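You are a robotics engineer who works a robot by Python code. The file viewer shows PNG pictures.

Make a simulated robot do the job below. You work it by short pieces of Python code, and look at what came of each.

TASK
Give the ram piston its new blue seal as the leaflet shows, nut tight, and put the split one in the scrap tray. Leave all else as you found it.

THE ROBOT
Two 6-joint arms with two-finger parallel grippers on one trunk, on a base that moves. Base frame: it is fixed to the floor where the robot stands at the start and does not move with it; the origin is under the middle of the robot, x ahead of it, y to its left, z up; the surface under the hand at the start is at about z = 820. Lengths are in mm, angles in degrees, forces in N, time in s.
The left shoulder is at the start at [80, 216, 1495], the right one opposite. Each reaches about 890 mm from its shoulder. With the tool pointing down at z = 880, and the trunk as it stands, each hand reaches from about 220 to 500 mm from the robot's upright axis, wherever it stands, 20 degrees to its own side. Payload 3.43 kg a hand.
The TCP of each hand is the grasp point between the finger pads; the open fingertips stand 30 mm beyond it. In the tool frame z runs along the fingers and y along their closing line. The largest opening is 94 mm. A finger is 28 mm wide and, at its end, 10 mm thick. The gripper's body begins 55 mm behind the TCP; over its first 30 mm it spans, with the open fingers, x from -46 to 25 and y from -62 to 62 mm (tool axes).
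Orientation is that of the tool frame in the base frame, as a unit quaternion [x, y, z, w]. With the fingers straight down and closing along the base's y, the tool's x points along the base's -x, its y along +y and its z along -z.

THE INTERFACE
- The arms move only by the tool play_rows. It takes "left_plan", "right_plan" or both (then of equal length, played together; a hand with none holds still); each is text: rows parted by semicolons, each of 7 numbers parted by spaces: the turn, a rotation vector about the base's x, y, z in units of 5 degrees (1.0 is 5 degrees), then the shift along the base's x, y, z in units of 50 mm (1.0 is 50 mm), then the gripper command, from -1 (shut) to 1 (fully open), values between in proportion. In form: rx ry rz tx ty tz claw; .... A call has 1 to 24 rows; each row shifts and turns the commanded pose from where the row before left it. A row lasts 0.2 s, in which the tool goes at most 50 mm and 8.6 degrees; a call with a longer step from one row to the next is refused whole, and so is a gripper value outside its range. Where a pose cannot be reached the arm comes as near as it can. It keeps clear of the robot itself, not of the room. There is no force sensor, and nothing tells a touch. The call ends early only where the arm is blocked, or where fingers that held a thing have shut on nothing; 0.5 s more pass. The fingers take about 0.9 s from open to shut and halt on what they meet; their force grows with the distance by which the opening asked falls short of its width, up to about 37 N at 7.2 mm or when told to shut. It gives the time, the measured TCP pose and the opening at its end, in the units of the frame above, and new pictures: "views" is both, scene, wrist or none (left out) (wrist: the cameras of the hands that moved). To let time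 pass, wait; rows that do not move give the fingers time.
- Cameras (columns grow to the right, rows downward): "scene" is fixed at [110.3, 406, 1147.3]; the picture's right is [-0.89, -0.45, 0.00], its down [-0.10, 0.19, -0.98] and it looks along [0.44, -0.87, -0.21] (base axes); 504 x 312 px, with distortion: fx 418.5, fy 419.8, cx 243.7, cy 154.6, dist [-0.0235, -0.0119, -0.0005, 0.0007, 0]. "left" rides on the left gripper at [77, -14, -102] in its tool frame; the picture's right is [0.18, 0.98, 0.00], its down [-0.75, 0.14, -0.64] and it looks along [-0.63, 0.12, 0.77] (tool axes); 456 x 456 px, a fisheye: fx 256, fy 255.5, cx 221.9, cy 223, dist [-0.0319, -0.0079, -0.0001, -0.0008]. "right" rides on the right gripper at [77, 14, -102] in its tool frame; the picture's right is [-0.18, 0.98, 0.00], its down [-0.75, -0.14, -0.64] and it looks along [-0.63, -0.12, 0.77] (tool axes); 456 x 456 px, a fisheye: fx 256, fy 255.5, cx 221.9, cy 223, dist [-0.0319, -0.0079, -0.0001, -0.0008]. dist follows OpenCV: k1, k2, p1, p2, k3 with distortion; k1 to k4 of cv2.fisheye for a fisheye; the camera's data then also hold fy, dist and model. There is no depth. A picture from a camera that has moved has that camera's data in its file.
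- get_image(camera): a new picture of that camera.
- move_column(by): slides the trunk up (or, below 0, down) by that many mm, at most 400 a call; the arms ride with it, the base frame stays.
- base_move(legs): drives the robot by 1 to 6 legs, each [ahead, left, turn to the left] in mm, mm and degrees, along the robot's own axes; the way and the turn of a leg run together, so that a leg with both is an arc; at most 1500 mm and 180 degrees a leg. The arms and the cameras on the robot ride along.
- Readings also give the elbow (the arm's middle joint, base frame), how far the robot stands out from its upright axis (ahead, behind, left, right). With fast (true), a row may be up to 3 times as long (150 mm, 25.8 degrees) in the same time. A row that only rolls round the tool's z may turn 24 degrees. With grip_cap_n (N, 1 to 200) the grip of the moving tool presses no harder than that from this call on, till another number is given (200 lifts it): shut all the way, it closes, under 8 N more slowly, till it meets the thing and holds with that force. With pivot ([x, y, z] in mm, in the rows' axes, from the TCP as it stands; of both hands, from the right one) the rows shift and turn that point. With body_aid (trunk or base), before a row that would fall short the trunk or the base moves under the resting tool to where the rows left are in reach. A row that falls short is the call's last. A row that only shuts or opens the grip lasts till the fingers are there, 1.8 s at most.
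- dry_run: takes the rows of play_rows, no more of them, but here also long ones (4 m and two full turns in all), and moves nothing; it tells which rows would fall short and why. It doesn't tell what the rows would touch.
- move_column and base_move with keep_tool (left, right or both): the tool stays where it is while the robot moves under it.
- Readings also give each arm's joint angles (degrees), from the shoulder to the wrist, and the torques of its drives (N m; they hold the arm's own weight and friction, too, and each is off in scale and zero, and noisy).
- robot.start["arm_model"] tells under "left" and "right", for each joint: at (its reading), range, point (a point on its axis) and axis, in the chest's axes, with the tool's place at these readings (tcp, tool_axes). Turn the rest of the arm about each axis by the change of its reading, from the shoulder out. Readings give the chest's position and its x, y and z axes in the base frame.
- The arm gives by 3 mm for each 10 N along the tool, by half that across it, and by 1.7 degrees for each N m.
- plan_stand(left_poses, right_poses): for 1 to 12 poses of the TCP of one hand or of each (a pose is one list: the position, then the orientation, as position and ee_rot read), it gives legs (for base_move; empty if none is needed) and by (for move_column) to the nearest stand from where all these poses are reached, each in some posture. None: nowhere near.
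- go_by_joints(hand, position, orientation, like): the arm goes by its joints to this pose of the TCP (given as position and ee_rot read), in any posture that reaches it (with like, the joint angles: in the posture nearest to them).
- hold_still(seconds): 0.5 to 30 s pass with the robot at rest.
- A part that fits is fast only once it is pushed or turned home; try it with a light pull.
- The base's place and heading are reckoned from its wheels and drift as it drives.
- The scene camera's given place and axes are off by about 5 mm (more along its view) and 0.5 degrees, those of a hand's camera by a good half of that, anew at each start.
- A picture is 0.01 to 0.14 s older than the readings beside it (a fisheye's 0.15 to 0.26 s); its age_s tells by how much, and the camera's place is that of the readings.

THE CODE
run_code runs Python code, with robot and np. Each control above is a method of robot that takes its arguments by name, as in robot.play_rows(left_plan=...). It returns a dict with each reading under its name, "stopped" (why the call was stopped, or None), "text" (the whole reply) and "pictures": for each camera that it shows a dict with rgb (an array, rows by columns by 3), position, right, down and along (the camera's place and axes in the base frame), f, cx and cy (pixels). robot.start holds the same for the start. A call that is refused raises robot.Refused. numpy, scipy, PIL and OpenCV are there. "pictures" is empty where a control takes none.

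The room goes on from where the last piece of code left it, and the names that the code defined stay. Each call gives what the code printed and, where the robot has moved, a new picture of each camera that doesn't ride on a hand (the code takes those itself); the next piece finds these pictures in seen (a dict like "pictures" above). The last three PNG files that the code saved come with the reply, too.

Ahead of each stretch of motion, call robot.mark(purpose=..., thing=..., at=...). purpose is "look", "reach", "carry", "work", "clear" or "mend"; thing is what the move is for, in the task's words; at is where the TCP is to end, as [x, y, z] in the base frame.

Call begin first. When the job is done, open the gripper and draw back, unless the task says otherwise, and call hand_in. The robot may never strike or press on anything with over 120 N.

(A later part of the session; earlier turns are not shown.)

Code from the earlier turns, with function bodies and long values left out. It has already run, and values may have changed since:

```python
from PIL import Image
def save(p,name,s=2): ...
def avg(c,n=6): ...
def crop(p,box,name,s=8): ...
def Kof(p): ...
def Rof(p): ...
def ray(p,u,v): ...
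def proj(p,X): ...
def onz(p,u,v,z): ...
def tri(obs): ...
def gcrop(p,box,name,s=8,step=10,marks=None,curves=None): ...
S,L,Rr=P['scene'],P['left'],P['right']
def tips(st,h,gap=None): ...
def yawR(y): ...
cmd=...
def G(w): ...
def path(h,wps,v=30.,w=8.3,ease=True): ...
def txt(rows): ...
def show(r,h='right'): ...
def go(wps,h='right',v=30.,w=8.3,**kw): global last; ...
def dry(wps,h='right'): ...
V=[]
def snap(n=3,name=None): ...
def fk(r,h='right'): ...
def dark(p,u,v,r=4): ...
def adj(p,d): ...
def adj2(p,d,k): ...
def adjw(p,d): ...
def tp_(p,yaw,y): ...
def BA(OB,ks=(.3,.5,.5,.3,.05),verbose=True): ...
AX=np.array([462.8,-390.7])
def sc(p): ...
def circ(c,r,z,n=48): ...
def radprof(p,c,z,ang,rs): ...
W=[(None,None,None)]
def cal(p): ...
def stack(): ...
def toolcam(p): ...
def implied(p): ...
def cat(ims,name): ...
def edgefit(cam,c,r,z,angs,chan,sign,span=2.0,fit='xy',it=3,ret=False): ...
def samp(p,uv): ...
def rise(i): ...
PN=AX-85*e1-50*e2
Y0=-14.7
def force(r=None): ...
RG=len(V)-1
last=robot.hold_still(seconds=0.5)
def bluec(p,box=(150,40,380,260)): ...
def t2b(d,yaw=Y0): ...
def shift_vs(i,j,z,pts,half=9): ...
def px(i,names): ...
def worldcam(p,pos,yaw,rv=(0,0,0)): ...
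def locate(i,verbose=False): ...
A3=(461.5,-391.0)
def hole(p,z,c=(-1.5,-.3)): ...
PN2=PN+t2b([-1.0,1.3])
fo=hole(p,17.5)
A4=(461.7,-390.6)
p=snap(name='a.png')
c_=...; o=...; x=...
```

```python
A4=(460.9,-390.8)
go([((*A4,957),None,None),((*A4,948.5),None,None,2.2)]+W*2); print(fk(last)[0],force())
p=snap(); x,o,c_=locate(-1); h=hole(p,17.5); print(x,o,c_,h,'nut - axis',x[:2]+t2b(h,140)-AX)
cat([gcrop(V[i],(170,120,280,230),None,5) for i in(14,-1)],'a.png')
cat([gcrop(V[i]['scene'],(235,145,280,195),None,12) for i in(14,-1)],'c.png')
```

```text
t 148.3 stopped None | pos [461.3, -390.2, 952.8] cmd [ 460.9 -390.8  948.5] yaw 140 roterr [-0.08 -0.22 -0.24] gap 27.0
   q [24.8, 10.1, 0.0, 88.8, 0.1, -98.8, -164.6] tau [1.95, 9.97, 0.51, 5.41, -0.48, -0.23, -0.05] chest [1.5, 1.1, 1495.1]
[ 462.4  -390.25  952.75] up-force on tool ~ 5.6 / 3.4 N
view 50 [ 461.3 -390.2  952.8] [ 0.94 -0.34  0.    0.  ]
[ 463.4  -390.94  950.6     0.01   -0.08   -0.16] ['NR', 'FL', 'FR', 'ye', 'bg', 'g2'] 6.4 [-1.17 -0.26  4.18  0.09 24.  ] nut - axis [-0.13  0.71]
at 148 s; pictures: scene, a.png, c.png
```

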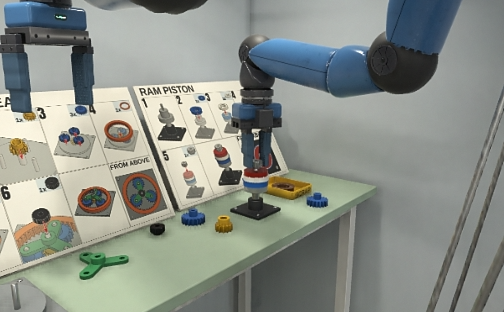

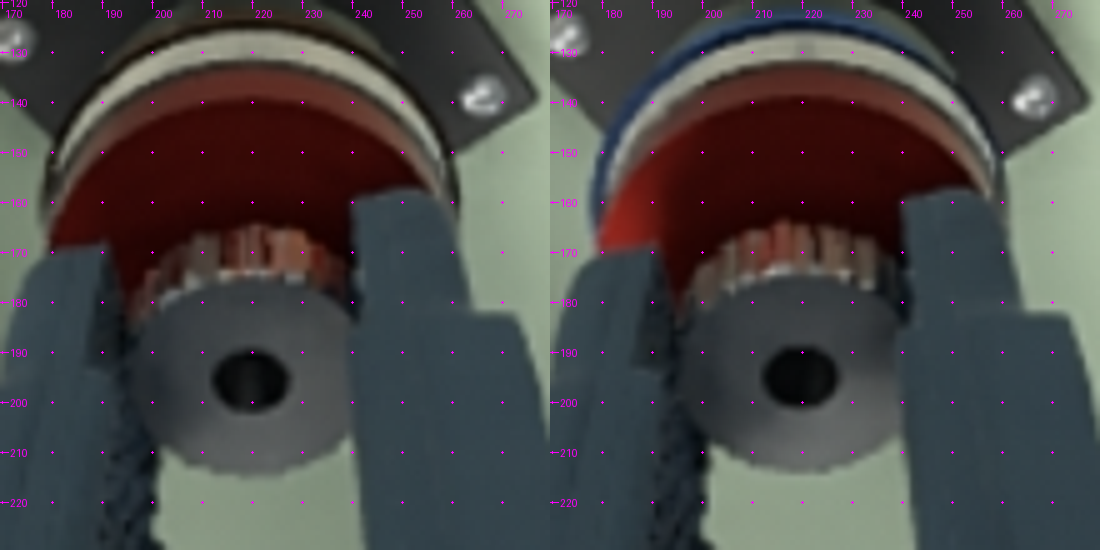

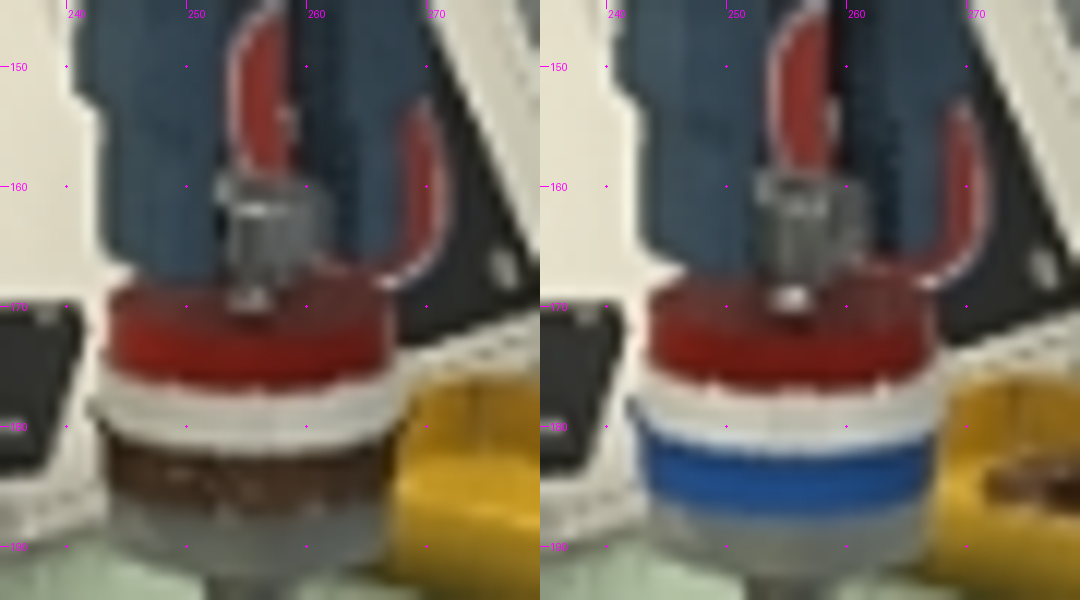

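```python
robot.mark(purpose='work',thing='nut',at=[*A4,946])
A4=(461.0,-390.4)
go([((*A4,948.3),132,None),(None,-186,None)]+W*2,w=17); print(force())
p=snap(); x,o,c_=locate(-1); h=hole(p,17.5); print(x,o,c_,h)
go([((*A4,952.5),None,None,2.2)]+W*2); print(force())
p=snap(); x,o,c_=locate(-1); h=hole(p,17.5); print(x,o,c_,h)
print('start ref',locate(5))
cat([gcrop(V[i],(170,120,280,230),None,5) for i in(5,-2,-1)],'a.png')
cat([gcrop(V[i]['scene'],(235,145,280,195),None,10) for i in(5,-2,-1)],'c.png')
```

```text
t 152.8 stopped None | pos [461.7, -389.8, 950.0] cmd [ 461.  -390.4  948.3] yaw -186 roterr [ 0.22 -0.13 -0.07] gap 27.0
   q [24.8, 10.2, 0.0, 88.5, 0.2, -98.7, 161.2] tau [1.59, 10.31, 0.42, 5.34, -0.55, -0.18, 0.05] chest [1.4, 1.0, 1495.0]
up-force on tool ~ 4.9 / 3.6 N
view 51 [ 461.7 -389.8  950. ] [ 1.   -0.05  0.   -0.  ]
[ 463.39 -390.59  949.78    0.06   -0.12    1.15] ['FL', 'FR', 'ye', 'bg', 'g2'] 8.3 [-1.15 -0.27  4.18  0.1  24.  ]
t 153.7 stopped None | pos [461.8, -389.8, 950.1] cmd [ 461.  -390.4  952.5] yaw -186 roterr [ 0.22 -0.13 -0.07] gap 27.0
   q [24.8, 10.0, 0.0, 88.9, 0.2, -98.8, 161.3] tau [1.81, 14.14, 0.36, 7.08, -0.6, -0.53, 0.03] chest [1.1, -0.0, 1493.2]
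up-force on tool ~ -4.4 / -1.8 N
view 52 [ 461.8 -389.8  950.1] [ 1.   -0.05  0.   -0.  ]
[ 463.56 -390.62  949.79    0.04   -0.06   -0.  ] ['FL', 'FR', 'ye', 'bg', 'g2'] 3.9 [-1.13 -0.28  4.19  0.1  24.  ]
start ref (array([ 462.78, -390.68,  945.73,    0.  ,   -0.02,   -0.11]), ['FL', 'FR', 'ye', 'bg', 'g2'], np.float64(3.9))
at 154 s; pictures: scene, a.png, c.png
```

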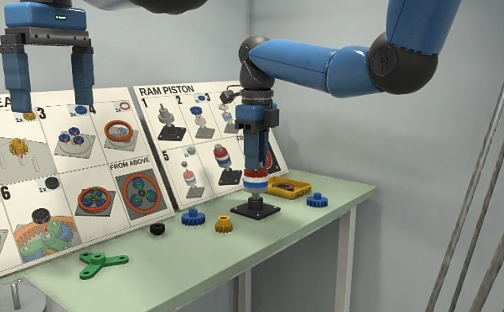

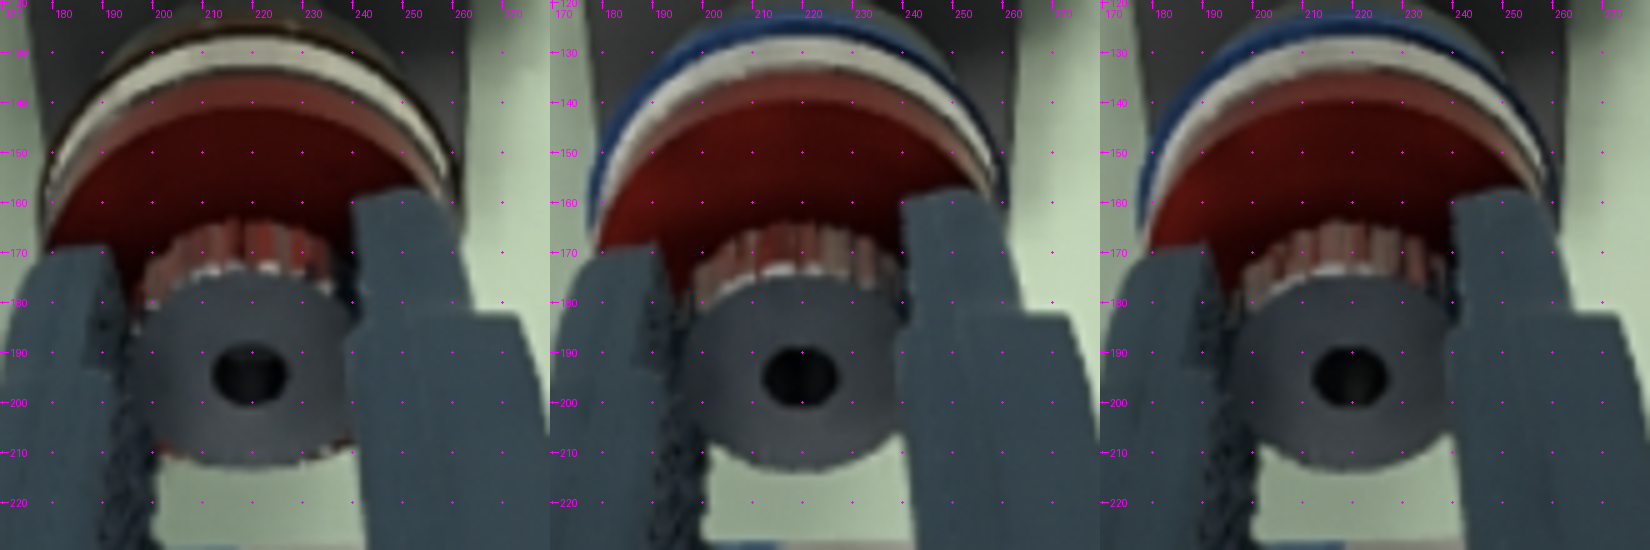

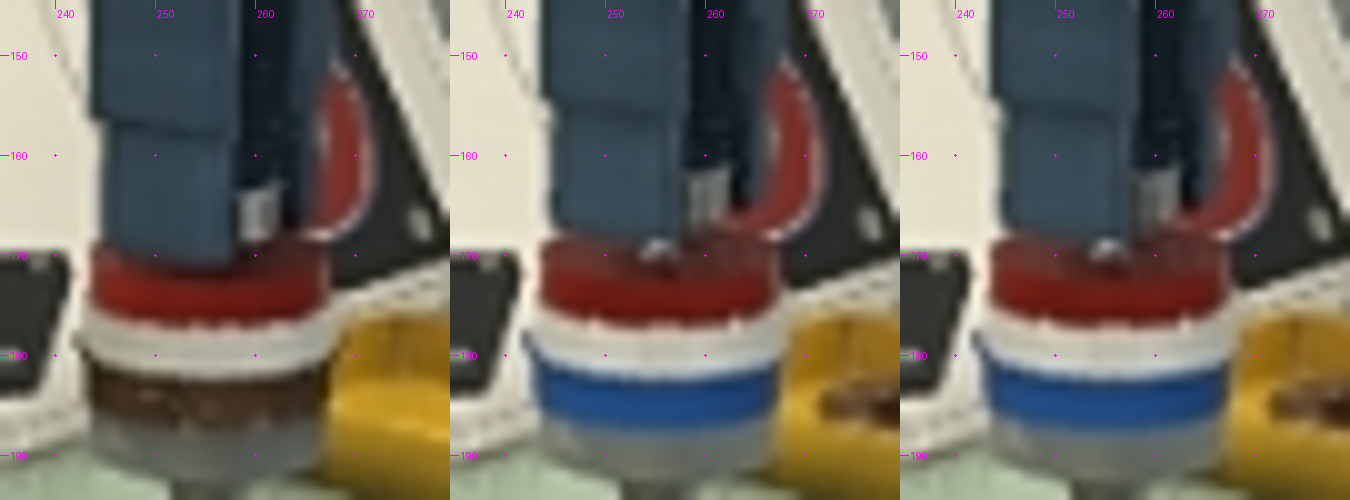

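```python
A4=(461.2,-390.0)
def stroke(z,end=-186):
    go([((*A4,z),None,None),(None,None,G(42)),(None,140,None),(None,None,-1)],w=23.5)
    assert 25<last['right_finger_gap']<29
    go([((*A4,z-1.2),132,None),(None,end,None)]+W*3,w=18); print(force())
    p=snap(); x,o,c_=locate(-1); h=hole(p,17.5); print(x,o,c_,h)
for z in (949.3,948.2):
    stroke(z)
    if abs(last['right_joint torques'][6])>.25 or last['stopped']: break
cat([gcrop(V[i],(170,120,280,230),None,5) for i in(5,-2,-1)],'a.png')
cat([gcrop(V[i]['scene'],(235,145,280,195),None,10) for i in(5,-2,-1)],'c.png')
```

```text
t 158.6 stopped None | pos [462.2, -389.1, 950.1] cmd [ 461.2 -390.   949.3] yaw 140 roterr [-0.18  0.19  0.12] gap 26.8
   q [24.5, 10.0, 0.0, 88.7, -0.2, -98.8, -164.6] tau [0.69, 12.73, 0.59, 6.13, -0.02, 0.06, -0.01] chest [0.6, 0.2, 1495.0]
t 163.1 stopped None | pos [460.6, -390.0, 950.0] cmd [ 461.2 -390.   948.1] yaw -186 roterr [-0.22  0.13  0.04] gap 26.8
   q [24.5, 10.0, 0.0, 88.6, -0.2, -98.6, 161.5] tau [-0.05, 11.28, 0.35, 5.58, 0.24, -0.48, -0.04] chest [0.6, -0.3, 1495.0]
up-force on tool ~ 2.4 / 2.8 N
view 53 [ 460.6 -390.   950. ] [ 1.   -0.05 -0.    0.  ]
[ 462.25 -390.95  948.5    -0.06   -0.02   -0.04] ['NR', 'FL', 'FR', 'ye', 'bg', 'g2'] 8.6 [-0.11 -0.21  4.21  0.06 24.  ]
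t 168.0 stopped None | pos [462.0, -390.3, 950.8] cmd [ 461.2 -390.   948.2] yaw 140 roterr [ 0.22 -0.08 -0.24] gap 27.0
   q [24.7, 10.2, 0.0, 88.4, 0.3, -98.7, -164.5] tau [0.49, 11.74, 0.42, 6.21, 0.05, 0.07, 0.02] chest [0.4, 0.2, 1495.1]
t 172.5 stopped None | pos [460.9, -390.1, 949.7] cmd [ 461.2 -390.   947. ] yaw -186 roterr [-0.23  0.01 -0.07] gap 27.0
   q [24.5, 10.1, 0.0, 88.4, -0.2, -98.4, 161.6] tau [-0.2, 10.22, 0.31, 5.06, 0.08, -0.21, 0.09] chest [0.4, 0.1, 1495.0]
up-force on tool ~ 5.0 / 4.5 N
view 54 [ 460.9 -390.1  949.7] [ 1.   -0.05  0.    0.  ]
[ 462.79 -390.83  947.9    -0.01   -0.04   -0.27] ['FR', 'ye', 'bg', 'g2'] 4.9 [-0.27 -0.17  4.21  0.1  24.  ]
at 173 s; pictures: scene, a.png, c.png
```

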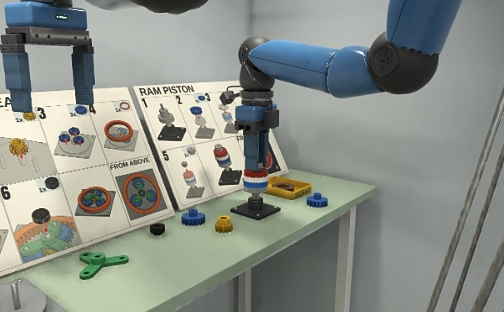

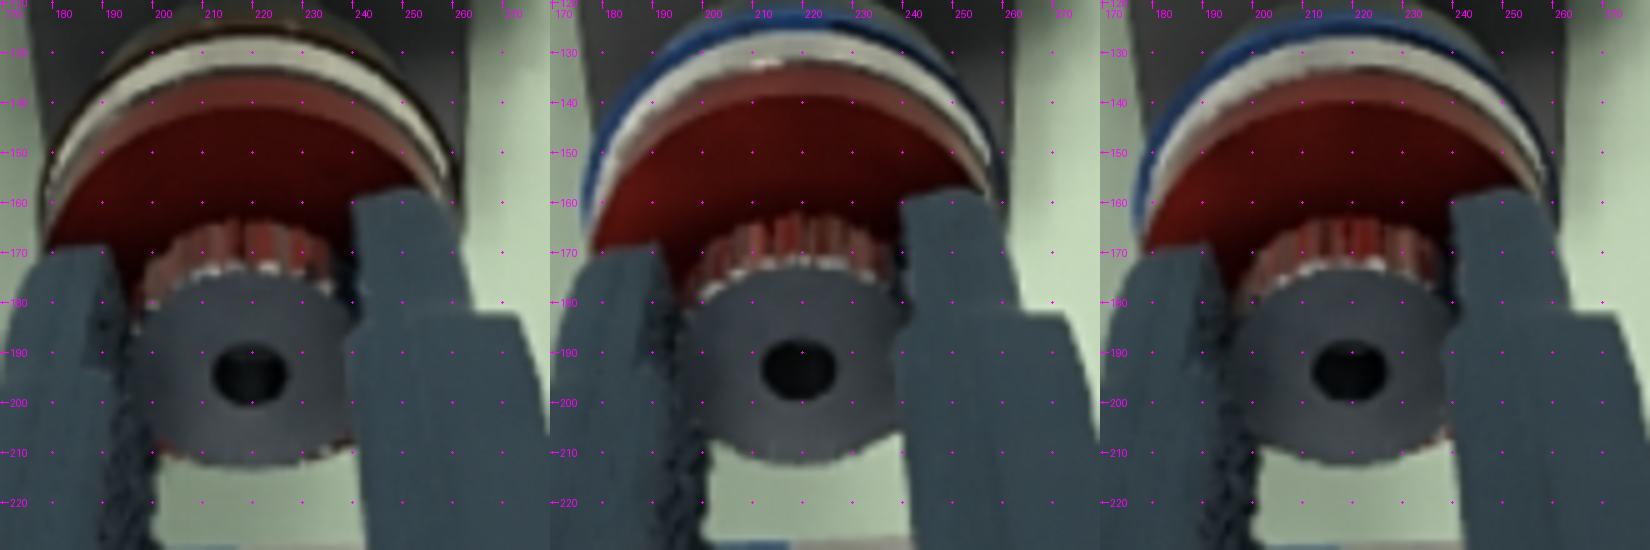

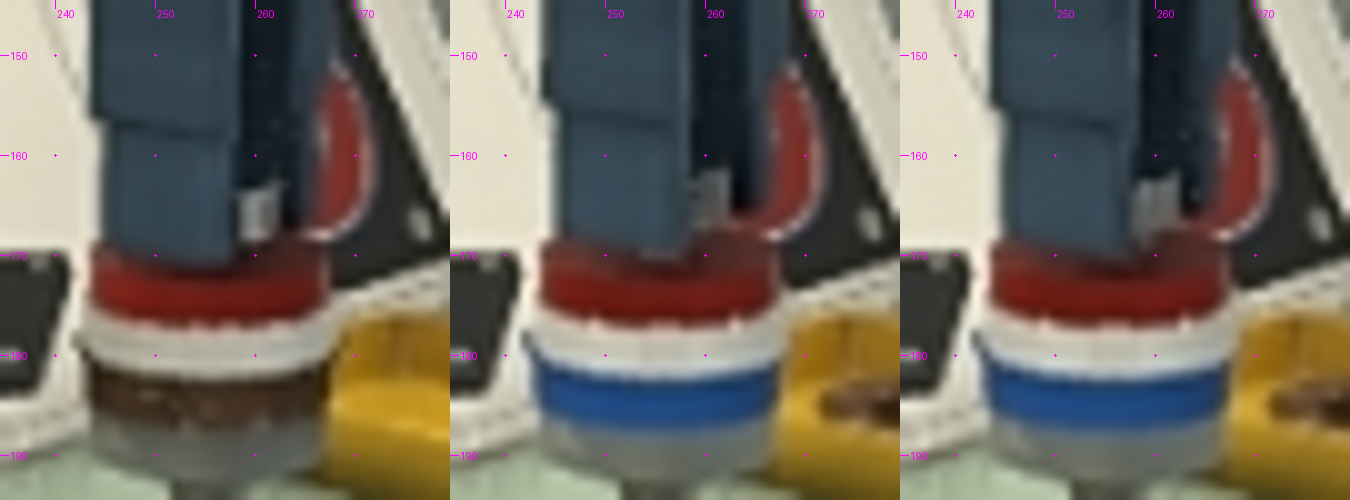

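```python
A4=(461.2,-390.3)
stroke(946.6)
if abs(last['right_joint torques'][6])<.25:
    go([((*A4,945.4),None,None),(None,None,G(42)),(None,140,None),(None,None,-1)],w=23.5)
    p=snap()
    go([((*A4,944.8),132,None),(None,80,None)],w=13)
    while abs(last['right_joint torques'][6])<.25 and cmd['right']['yaw']>-150 and not last['stopped']:
        go([(None,cmd['right']['yaw']-33,None)],w=11)
    last=robot.hold_still(seconds=.5); show(last)
    p=snap(); print(locate(-1),hole(p,17.5))
cat([gcrop(V[i],(170,120,280,230),None,5) for i in(5,-2,-1)],'a.png')
cat([gcrop(V[i]['scene'],(235,145,280,195),None,10) for i in(5,-2,-1)],'c.png')
```

```text
t 177.4 stopped None | pos [462.0, -390.3, 948.5] cmd [ 461.2 -390.3  946.6] yaw 140 roterr [ 0.11 -0.04  0.23] gap 26.8
   q [24.6, 10.1, 0.0, 88.3, 0.1, -98.4, -164.7] tau [0.25, 12.41, 0.52, 5.98, 0.12, -0.38, 0.01] chest [1.4, -0.6, 1494.1]
t 181.9 stopped None | pos [461.4, -391.5, 947.2] cmd [ 461.2 -390.3  945.4] yaw -186 roterr [ 0.12  0.11 -0.07] gap 26.8
   q [24.6, 10.1, 0.0, 88.0, 0.0, -98.2, 161.5] tau [0.06, 11.65, 0.42, 6.11, 0.25, -0.47, 0.03] chest [1.4, -0.6, 1494.1]
up-force on tool ~ 1.6 / 1.2 N
view 55 [ 461.4 -391.5  947.2] [ 1.   -0.05 -0.   -0.  ]
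[ 462.68 -390.54  945.78    0.02   -0.01   -0.21] ['FL', 'FR', 'ye', 'bg', 'g2'] 4.4 [-0.95 -0.3   4.2   0.1  24.  ]
t 186.6 stopped None | pos [461.6, -391.3, 946.8] cmd [ 461.2 -390.3  945.4] yaw 140 roterr [0.04 0.11 0.27] gap 27.1
   q [24.6, 10.1, 0.0, 87.9, 0.0, -98.1, -164.8] tau [0.34, 11.58, 0.51, 5.35, 0.05, -0.44, 0.02] chest [1.2, -0.4, 1494.2]
view 56 [ 461.6 -391.3  946.8] [ 0.94 -0.34 -0.    0.  ]
t 188.1 stopped None | pos [462.0, -390.9, 946.2] cmd [ 461.2 -390.3  944.8] yaw 80 roterr [ 0.09  0.07 -0.3 ] gap 27.1
   q [24.7, 10.2, 0.0, 87.7, 0.1, -98.0, -104.5] tau [1.49, 10.99, 0.48, 5.74, -0.12, -0.36, -0.06] chest [1.1, 0.2, 1494.0]
t 189.1 stopped None | pos [462.2, -391.0, 946.1] cmd [ 461.2 -390.3  944.8] yaw 47 roterr [ 0.15 -0.06 -0.23] gap 27.1
   q [24.6, 10.2, 0.0, 87.6, 0.1, -97.9, -71.4] tau [0.55, 11.62, 0.5, 6.0, -0.11, -0.12, 0.08] chest [0.4, -0.5, 1494.4]
t 190.0 stopped None | pos [462.3, -391.2, 946.0] cmd [ 461.2 -390.3  944.8] yaw 14 roterr [ 0.13 -0.1  -0.11] gap 27.1
   q [24.7, 10.1, 0.0, 87.9, 0.2, -97.9, -38.7] tau [1.08, 10.05, 0.46, 5.1, -0.19, -0.78, 0.17] chest [0.6, -0.7, 1494.1]
t 191.0 stopped None | pos [462.3, -391.4, 945.9] cmd [ 461.2 -390.3  944.8] yaw -19 roterr [ 0.08 -0.24  0.13] gap 27.1
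   q [24.7, 10.0, 0.0, 88.0, 0.1, -97.8, -5.8] tau [1.34, 11.08, 0.31, 5.5, -0.28, -0.85, 0.23] chest [0.8, -1.0, 1494.1]
t 191.9 stopped None | pos [462.6, -391.2, 947.8] cmd [ 461.2 -390.3  944.8] yaw -52 roterr [-0.1  -0.21  0.3 ] gap 27.1
   q [24.7, 10.0, 0.0, 88.0, 0.0, -97.6, 27.0] tau [0.93, 9.49, 0.42, 5.37, -0.26, -0.75, 0.37] chest [0.5, -0.7, 1494.1]
t 192.4 stopped None | pos [462.6, -391.2, 947.8] cmd [ 461.2 -390.3  944.8] yaw -52 roterr [-0.2  -0.16  0.05] gap 27.1
   q [24.7, 9.9, 0.0, 88.0, 0.0, -97.6, 27.2] tau [1.49, 9.75, 0.52, 5.34, 0.14, -0.78, 0.16] chest [0.5, -0.7, 1494.1]
view 57 [ 462.6 -391.2  947.8] [ 0.44  0.9  -0.    0.  ]
(array([ 462.76, -390.31,  943.95,   -0.04,    0.01,    0.05]), ['NL', 'NR', 'FL', 'ye', 'bg', 'g2'], np.float64(2.6)) [-1.44 -0.36  4.32  0.1  24.  ]
at 192 s; pictures: scene, a.png, c.png
```

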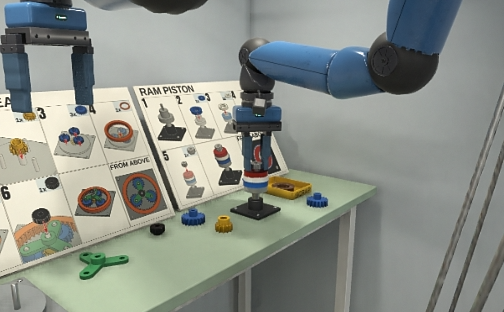

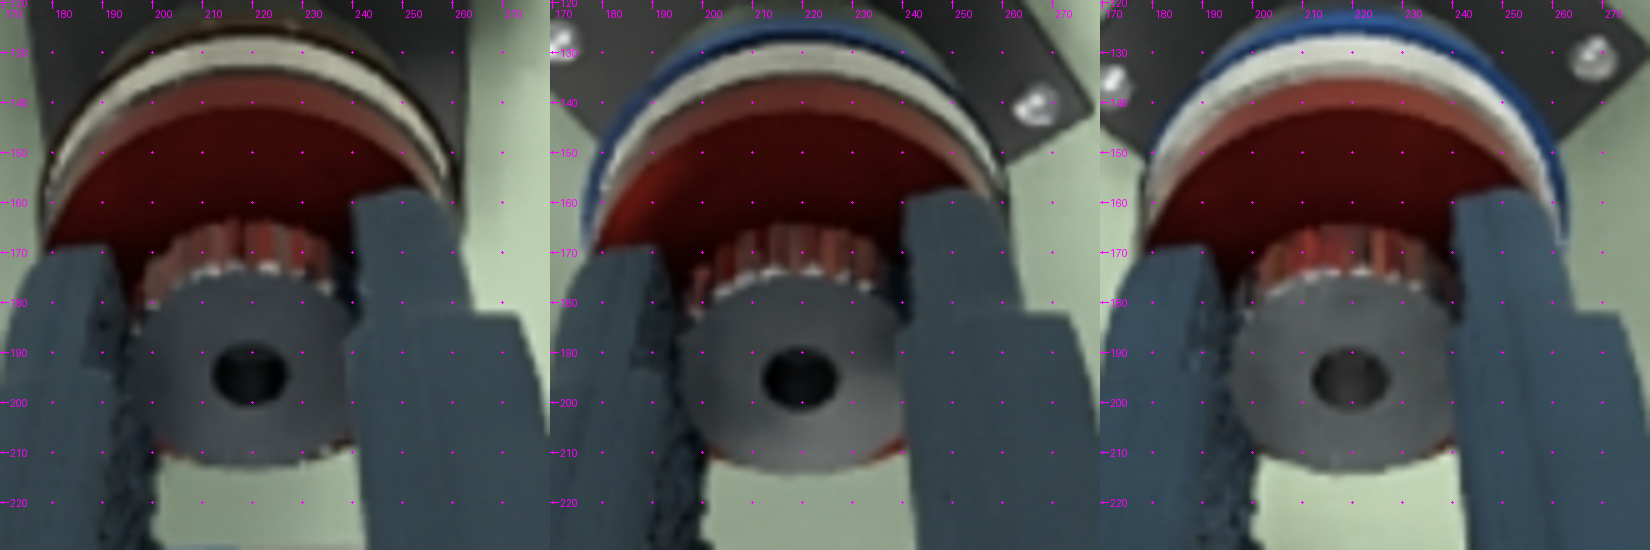

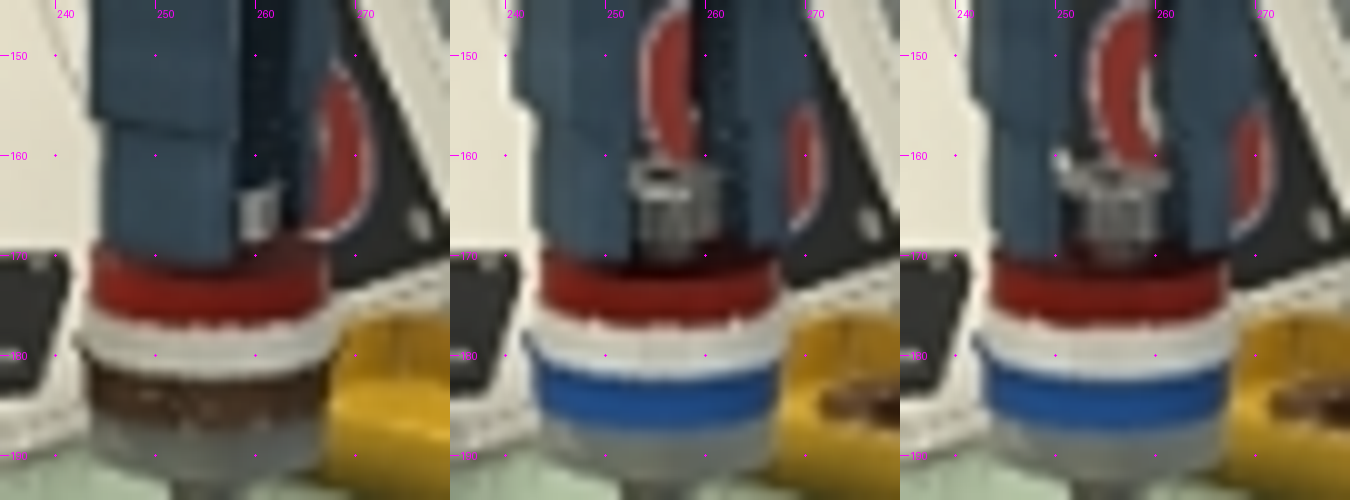

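```python
ims=[gcrop(V[-1],(190,155,250,220),None,7,0)]
for k in range(3):
    go([(None,cmd['right']['yaw']-16,None)]+W,w=6)
    t=last['right_joint torques'][6]; p=snap(); ims.append(gcrop(p,(190,155,250,220),None,7,0)); print(hole(p,17.5))
    if t>.6 or last['stopped'] or abs(last['right_finger_gap']-27.1)>.15: break
cat(ims,'a.png')
```

```text
t 193.9 stopped None | pos [462.3, -390.3, 946.2] cmd [ 461.2 -390.3  944.8] yaw -68 roterr [0.16 0.03 0.02] gap 27.4
   q [24.6, 10.1, 0.0, 87.7, 0.1, -97.9, 43.4] tau [2.15, 15.34, 0.47, 6.76, -0.5, 0.55, 0.14] chest [0.2, -1.2, 1494.0]
view 58 [ 462.3 -390.3  946.2] [ 0.56  0.83  0.   -0.  ]
[-2.9  -0.3   4.24  0.11 21.  ]
at 194 s; pictures: scene, a.png
```

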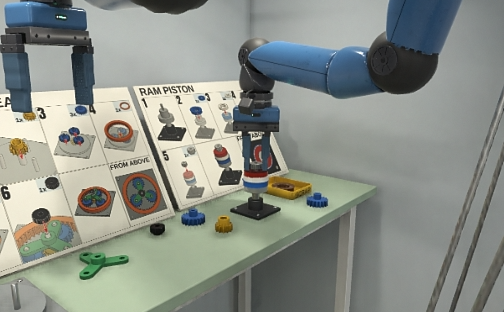

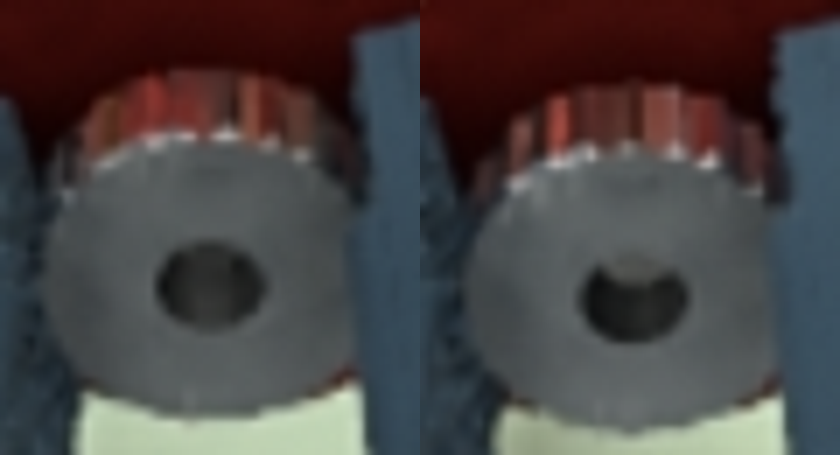

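```python
def nutz(i):
    x,o,c_=locate(i); wc=worldcam(V[i],x[:3],V[i]['cmd']['yaw'],x[3:]); h=hole(V[i],17.5)
    uv=proj(toolcam(V[i]),[h[0],h[1],17.5])[0]; d=ray(wc,*uv); o=wc['position']; t=((AX-o[:2])@d[:2])/(d[:2]@d[:2]); return x,h,(o+t*d)[2]
def strip(i):
    tc=toolcam(V[i]); h=hole(V[i],17.5); an=np.arange(-60,60,.125); rs=np.arange(12,20,.06)
    A_,R_=np.meshgrid(np.radians(an),rs); pts=np.c_[h[0]+(R_*np.cos(A_)).ravel(),h[1]+(R_*np.sin(A_)).ravel(),np.full(A_.size,17.5)]
    return np.clip(samp(tc,proj(tc,pts)).reshape(*A_.shape,3)*1.6,0,255).astype(np.uint8)[::-1]
for i in (4,5,6,7,8,14,50,52,53,54,55,56,57,58): print(i,V[i]['cmd']['yaw'],*nutz(i))
Image.fromarray(np.vstack([strip(i) for i in (5,6,56,57,58)])).save('a.png')
cat([gcrop(V[i]['scene'],(235,145,280,195),None,10) for i in(3,57,58)],'c.png')
```

```text
4 -186 [ 461.75 -389.84  946.97    0.01   -0.03    0.17] [ 0.94  0.63  4.18  0.1  24.  ] 929.7868682580528
5 -186 [ 462.78 -390.68  945.73    0.     -0.02   -0.11] [-0.75 -0.27  4.26  0.1  24.  ] 929.4367494002237
6 -26 [ 462.42 -390.41  945.53    0.04    0.04   -1.  ] [-0.82 -0.3   4.2   0.09 24.  ] 928.5752887741653
7 140 [ 463.06 -390.9   946.47    0.04   -0.04   -0.38] [-0.79 -0.28  4.26  0.09 24.  ] 929.7411923684818
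8 -26 [ 461.17 -389.54  945.4     0.01    0.04   -0.95] [-2.83 -0.42  4.22  0.06 24.  ] 929.1397734356933
14 140 [ 463.   -391.01  949.31   -0.03    0.06   -1.09] [-1.79 -0.4   4.28  0.11 24.  ] 933.9907922991126
50 140 [ 463.4  -390.94  950.6     0.01   -0.08   -0.16] [-1.17 -0.26  4.18  0.09 24.  ] 934.0328381005522
52 -186 [ 463.56 -390.62  949.79    0.04   -0.06   -0.  ] [-1.13 -0.28  4.19  0.1  24.  ] 932.9563750153621
53 -186 [ 462.25 -390.95  948.5    -0.06   -0.02   -0.04] [-0.11 -0.21  4.21  0.06 24.  ] 931.8933700785254
54 -186 [ 462.79 -390.83  947.9    -0.01   -0.04   -0.27] [-0.27 -0.17  4.21  0.1  24.  ] 930.7925999333538
55 -186 [ 462.68 -390.54  945.78    0.02   -0.01   -0.21] [-0.95 -0.3   4.2   0.1  24.  ] 930.0088719040775
56 140 [ 462.52 -390.57  944.83    0.01   -0.01    0.07] [-1.38 -0.36  4.24  0.09 24.  ] 929.867464435596
57 -52 [ 462.76 -390.31  943.95   -0.04    0.01    0.05] [-1.44 -0.36  4.32  0.1  24.  ] 928.1353792354258
58 -68 [ 461.96 -388.61  944.04   -0.05    0.01    0.01] [-2.9  -0.3   4.24  0.11 21.  ] 927.5804462366888
at 194 s; pictures: a.png, c.png
```

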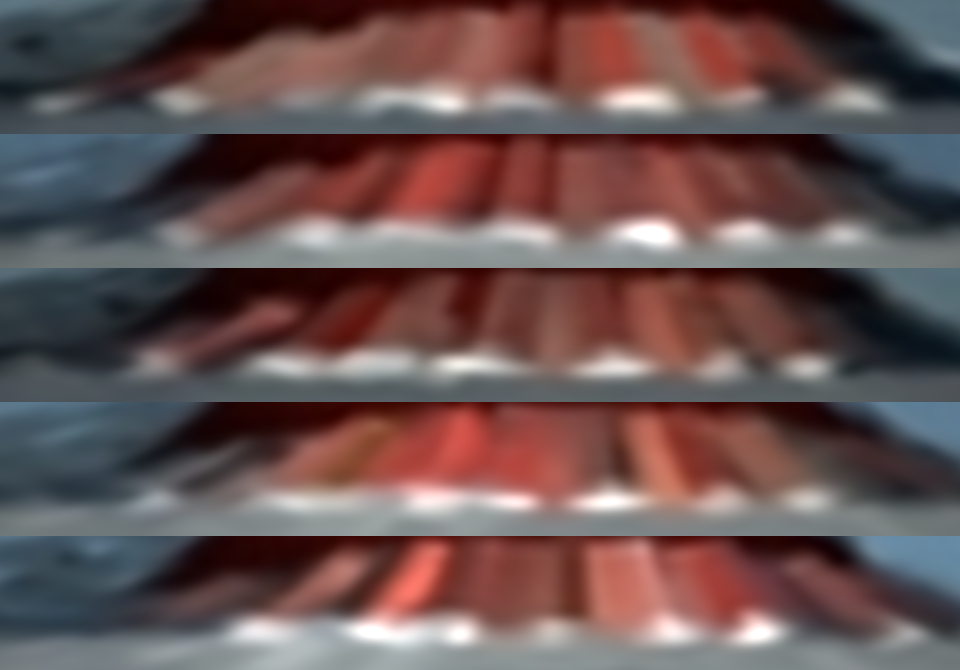

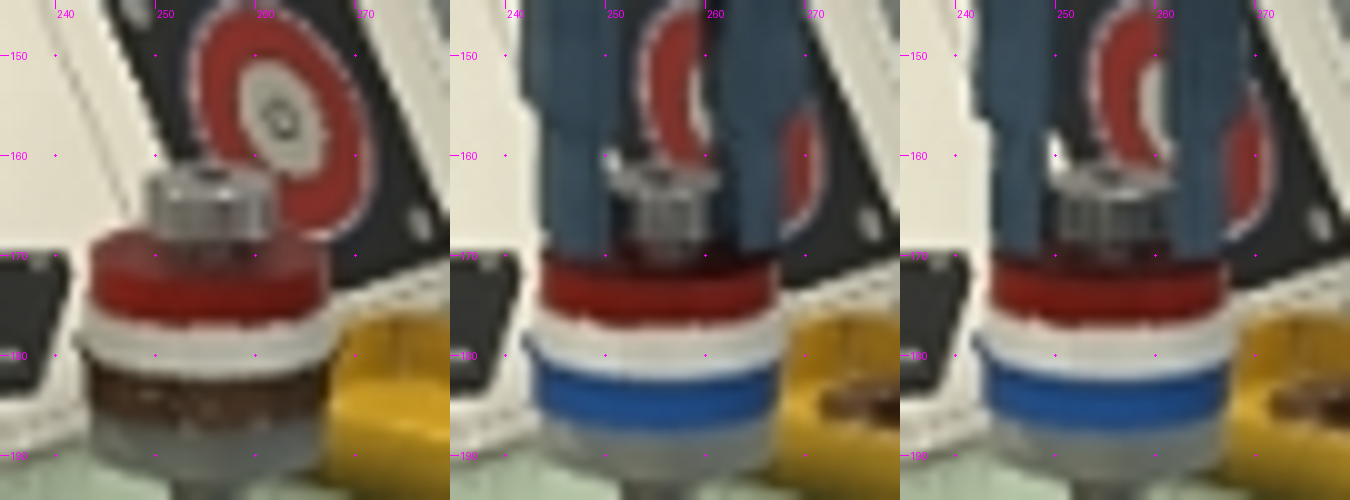

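```python
go([(None,cmd['right']['yaw']-9,None)],w=3)
last=robot.hold_still(seconds=.5); show(last)
p=snap(); print(nutz(-1))
def wstrip(i):
    tc=toolcam(V[i]); h=hole(V[i],17.5); an=np.arange(-60,60,.125)+(V[i]['cmd']['yaw']+68); rs=np.arange(12,20,.06)
    A_,R_=np.meshgrid(np.radians(an),rs); pts=np.c_[h[0]+(R_*np.cos(A_)).ravel(),h[1]+(R_*np.sin(A_)).ravel(),np.full(A_.size,17.5)]
    return np.clip(samp(tc,proj(tc,pts)).reshape(*A_.shape,3)*1.6,0,255).astype(np.uint8)[::-1]
Image.fromarray(np.vstack([strip(i) for i in (57,58,-1)])).save('a.png')
Image.fromarray(np.vstack([wstrip(i) for i in (57,58,-1)])).save('b.png')
cat([gcrop(V[i],(190,155,250,220),None,7,0) for i in (57,58,-1)],'c.png')
```

```text
t 195.2 stopped None | pos [462.5, -391.3, 946.2] cmd [ 461.2 -390.3  944.8] yaw -77 roterr [-0.07 -0.09  0.07] gap 27.1
   q [24.6, 10.1, 0.0, 87.8, -0.1, -97.8, 52.2] tau [0.59, 15.5, 0.43, 7.39, -0.28, 0.0, 0.12] chest [0.6, -1.6, 1494.0]
t 195.7 stopped None | pos [462.5, -391.3, 946.2] cmd [ 461.2 -390.3  944.8] yaw -77 roterr [-0.07 -0.09  0.07] gap 27.1
   q [24.6, 10.1, 0.0, 87.8, -0.1, -97.8, 52.3] tau [1.22, 15.42, 0.34, 7.6, 0.17, 0.13, -0.02] chest [0.6, -1.7, 1494.0]
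view 59 [ 462.5 -391.3  946.2] [0.62 0.78 0.   0.  ]
(array([ 462.65, -390.12,  944.18,   -0.08,    0.06,   -0.  ]), array([-1.08, -0.34,  4.31,  0.1 , 23.  ]), np.float64(927.5385689078174))
at 196 s; pictures: scene, a.png, b.png, c.png
```

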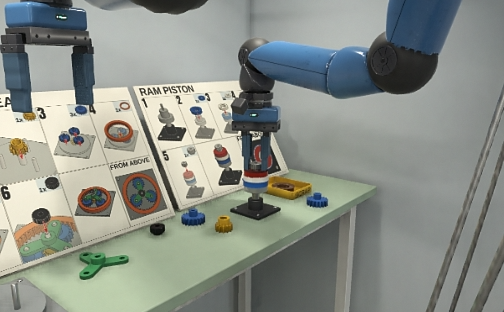

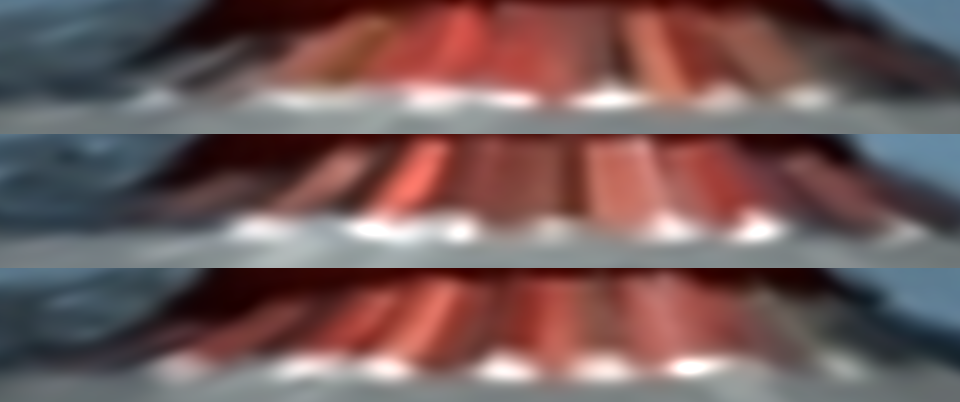

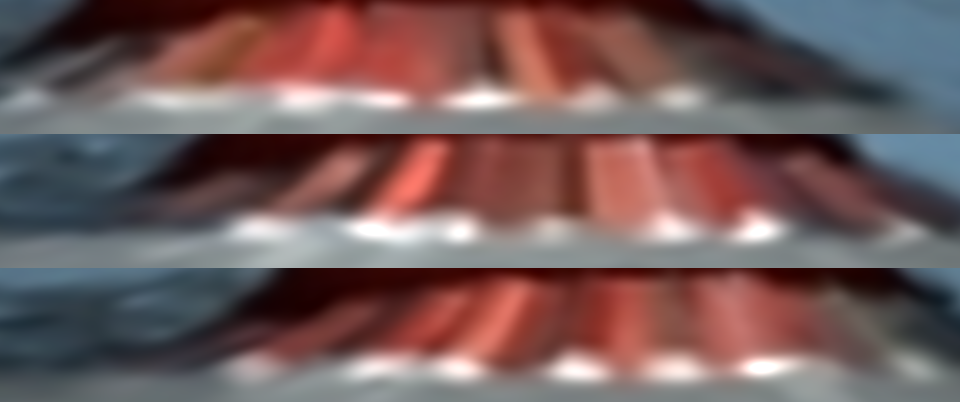

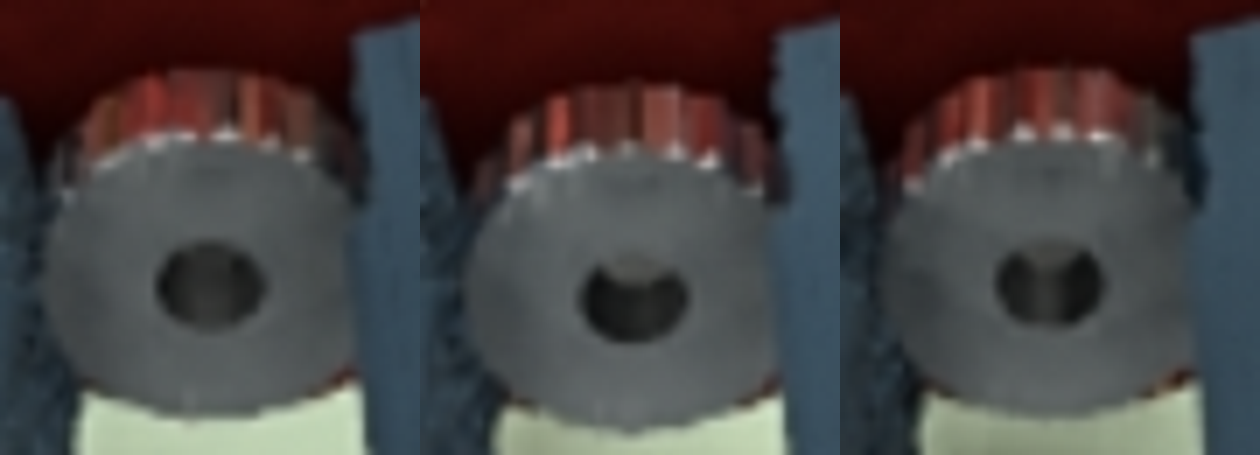

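```python
robot.mark(purpose='clear',thing='nut',at=[440,-425,1035])
go([(None,None,G(50)),((*A4,985),None,1,20),((440,-425,1035),None,None,25)]+W*3)
p=snap(name='a.png'); save(p['scene'],'b.png',3)
cat([gcrop(s_,(225,150,335,230),None,7,0) for s_ in(S,p['scene'])],'c.png')
print(dark(S,255.6,161.9,2.5),dark(p['scene'],255.6,161.9,2.5)); print(locate(-1,True))
```

```text
t 199.1 stopped None | pos [439.7, -425.2, 1037.5] cmd [ 440. -425. 1035.] yaw -77 roterr [-0.16 -0.02  0.07] gap 93.9
   q [30.1, 11.9, 0.0, 102.1, -0.1, -113.8, 46.7] tau [0.85, 12.26, 0.53, 5.86, -0.13, -0.05, 0.02] chest [0.3, -1.3, 1494.0]
view 60 [ 439.7 -425.2 1037.5] [ 0.62  0.78 -0.    0.  ]
(np.float64(252.58), np.float64(158.69)) (np.float64(252.55), np.float64(158.69))
   NL [-0.34 -0.14] [ 4.26  0.12 20.  ] True
   NR [0.09 0.48] [ 4.38  0.13 22.  ] True
   FL [-0.66  0.09] [ 4.3   0.13 15.  ] False
   FR [ 0.62 -0.  ] [ 3.88  0.5  18.  ] False
   bg [ 0.21 -0.02] [ 4.47  0.1  24.  ] True
   g2 [ 0.03 -0.14] [ 4.06  0.1  24.  ] True
(array([ 440.14, -424.72, 1036.67,   -0.02,    0.03,    0.06]), ['NL', 'NR', 'bg', 'g2'], np.float64(1.5))
at 199 s; pictures: scene, a.png, b.png, c.png
```

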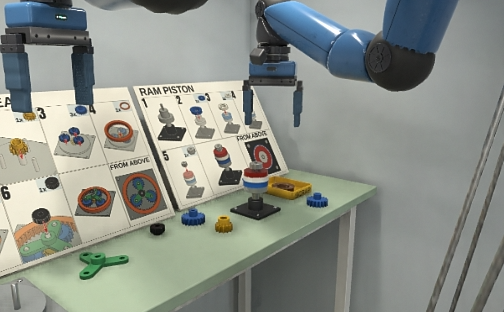

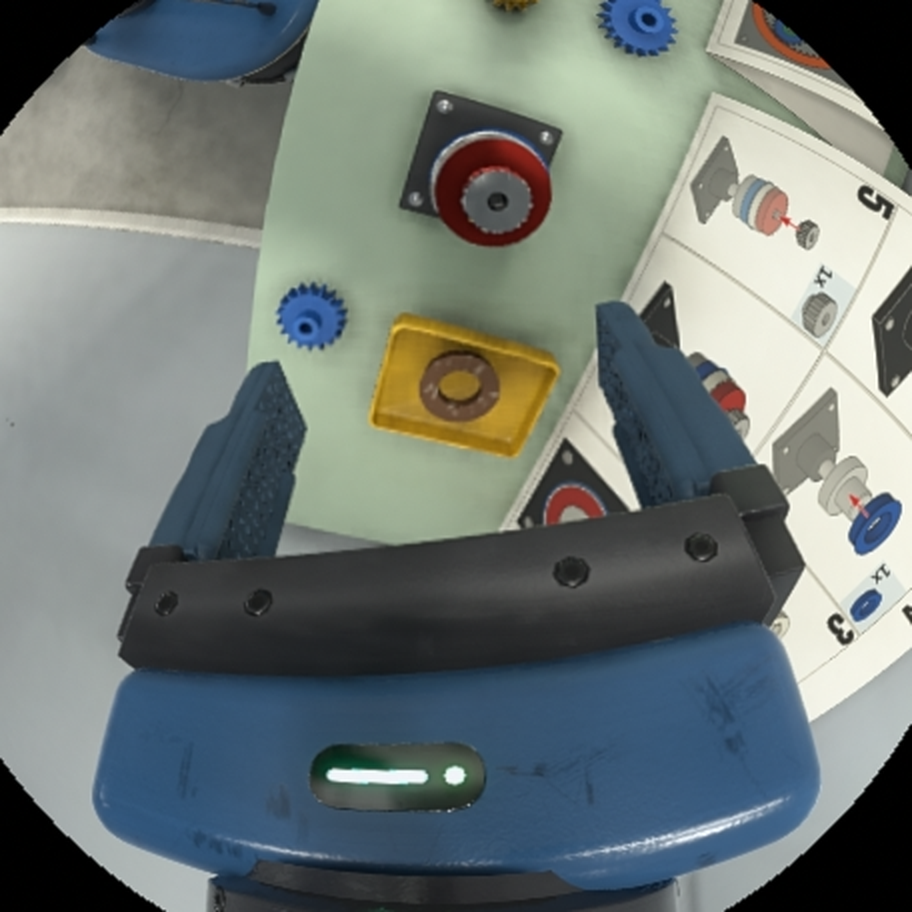

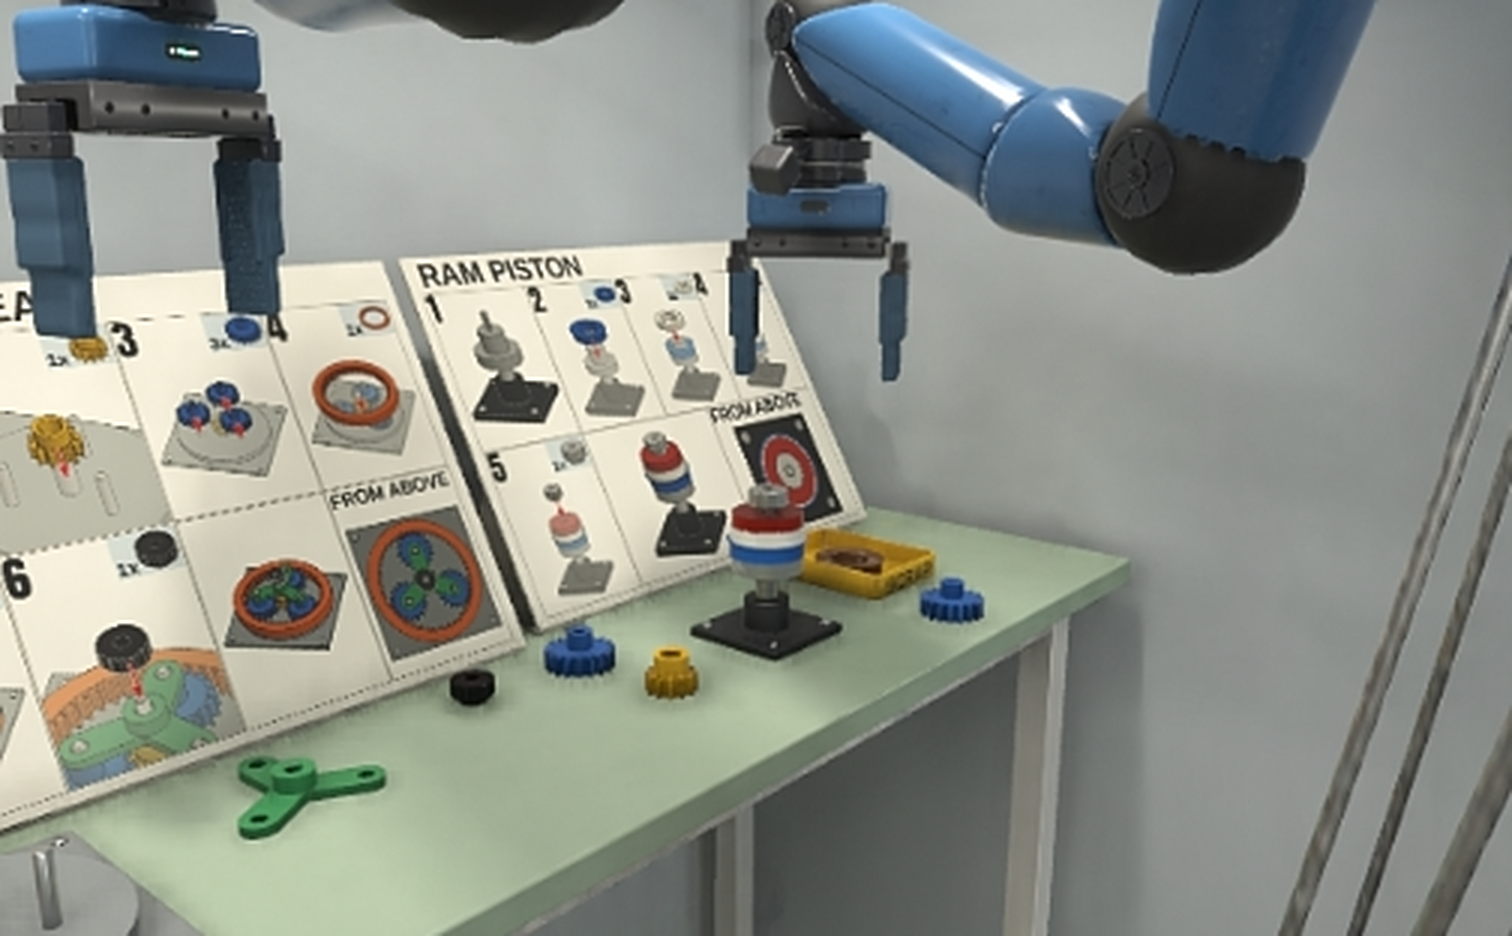

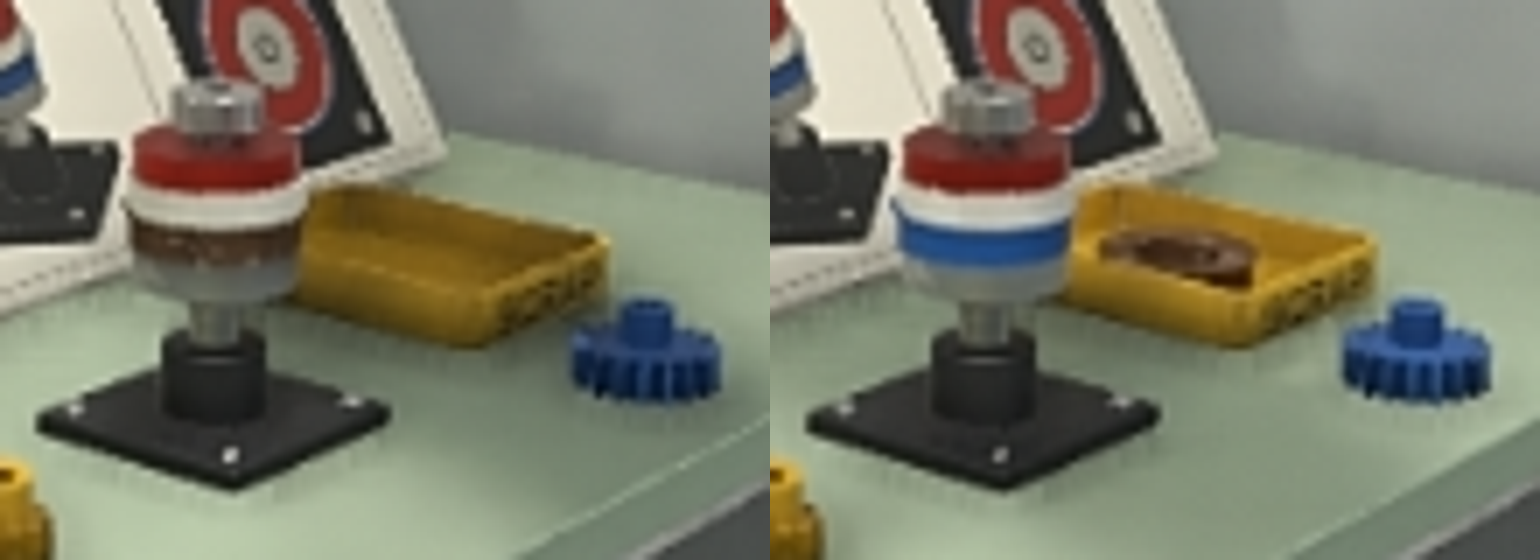

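Request:
hand_in()

```text
Handed in.
```

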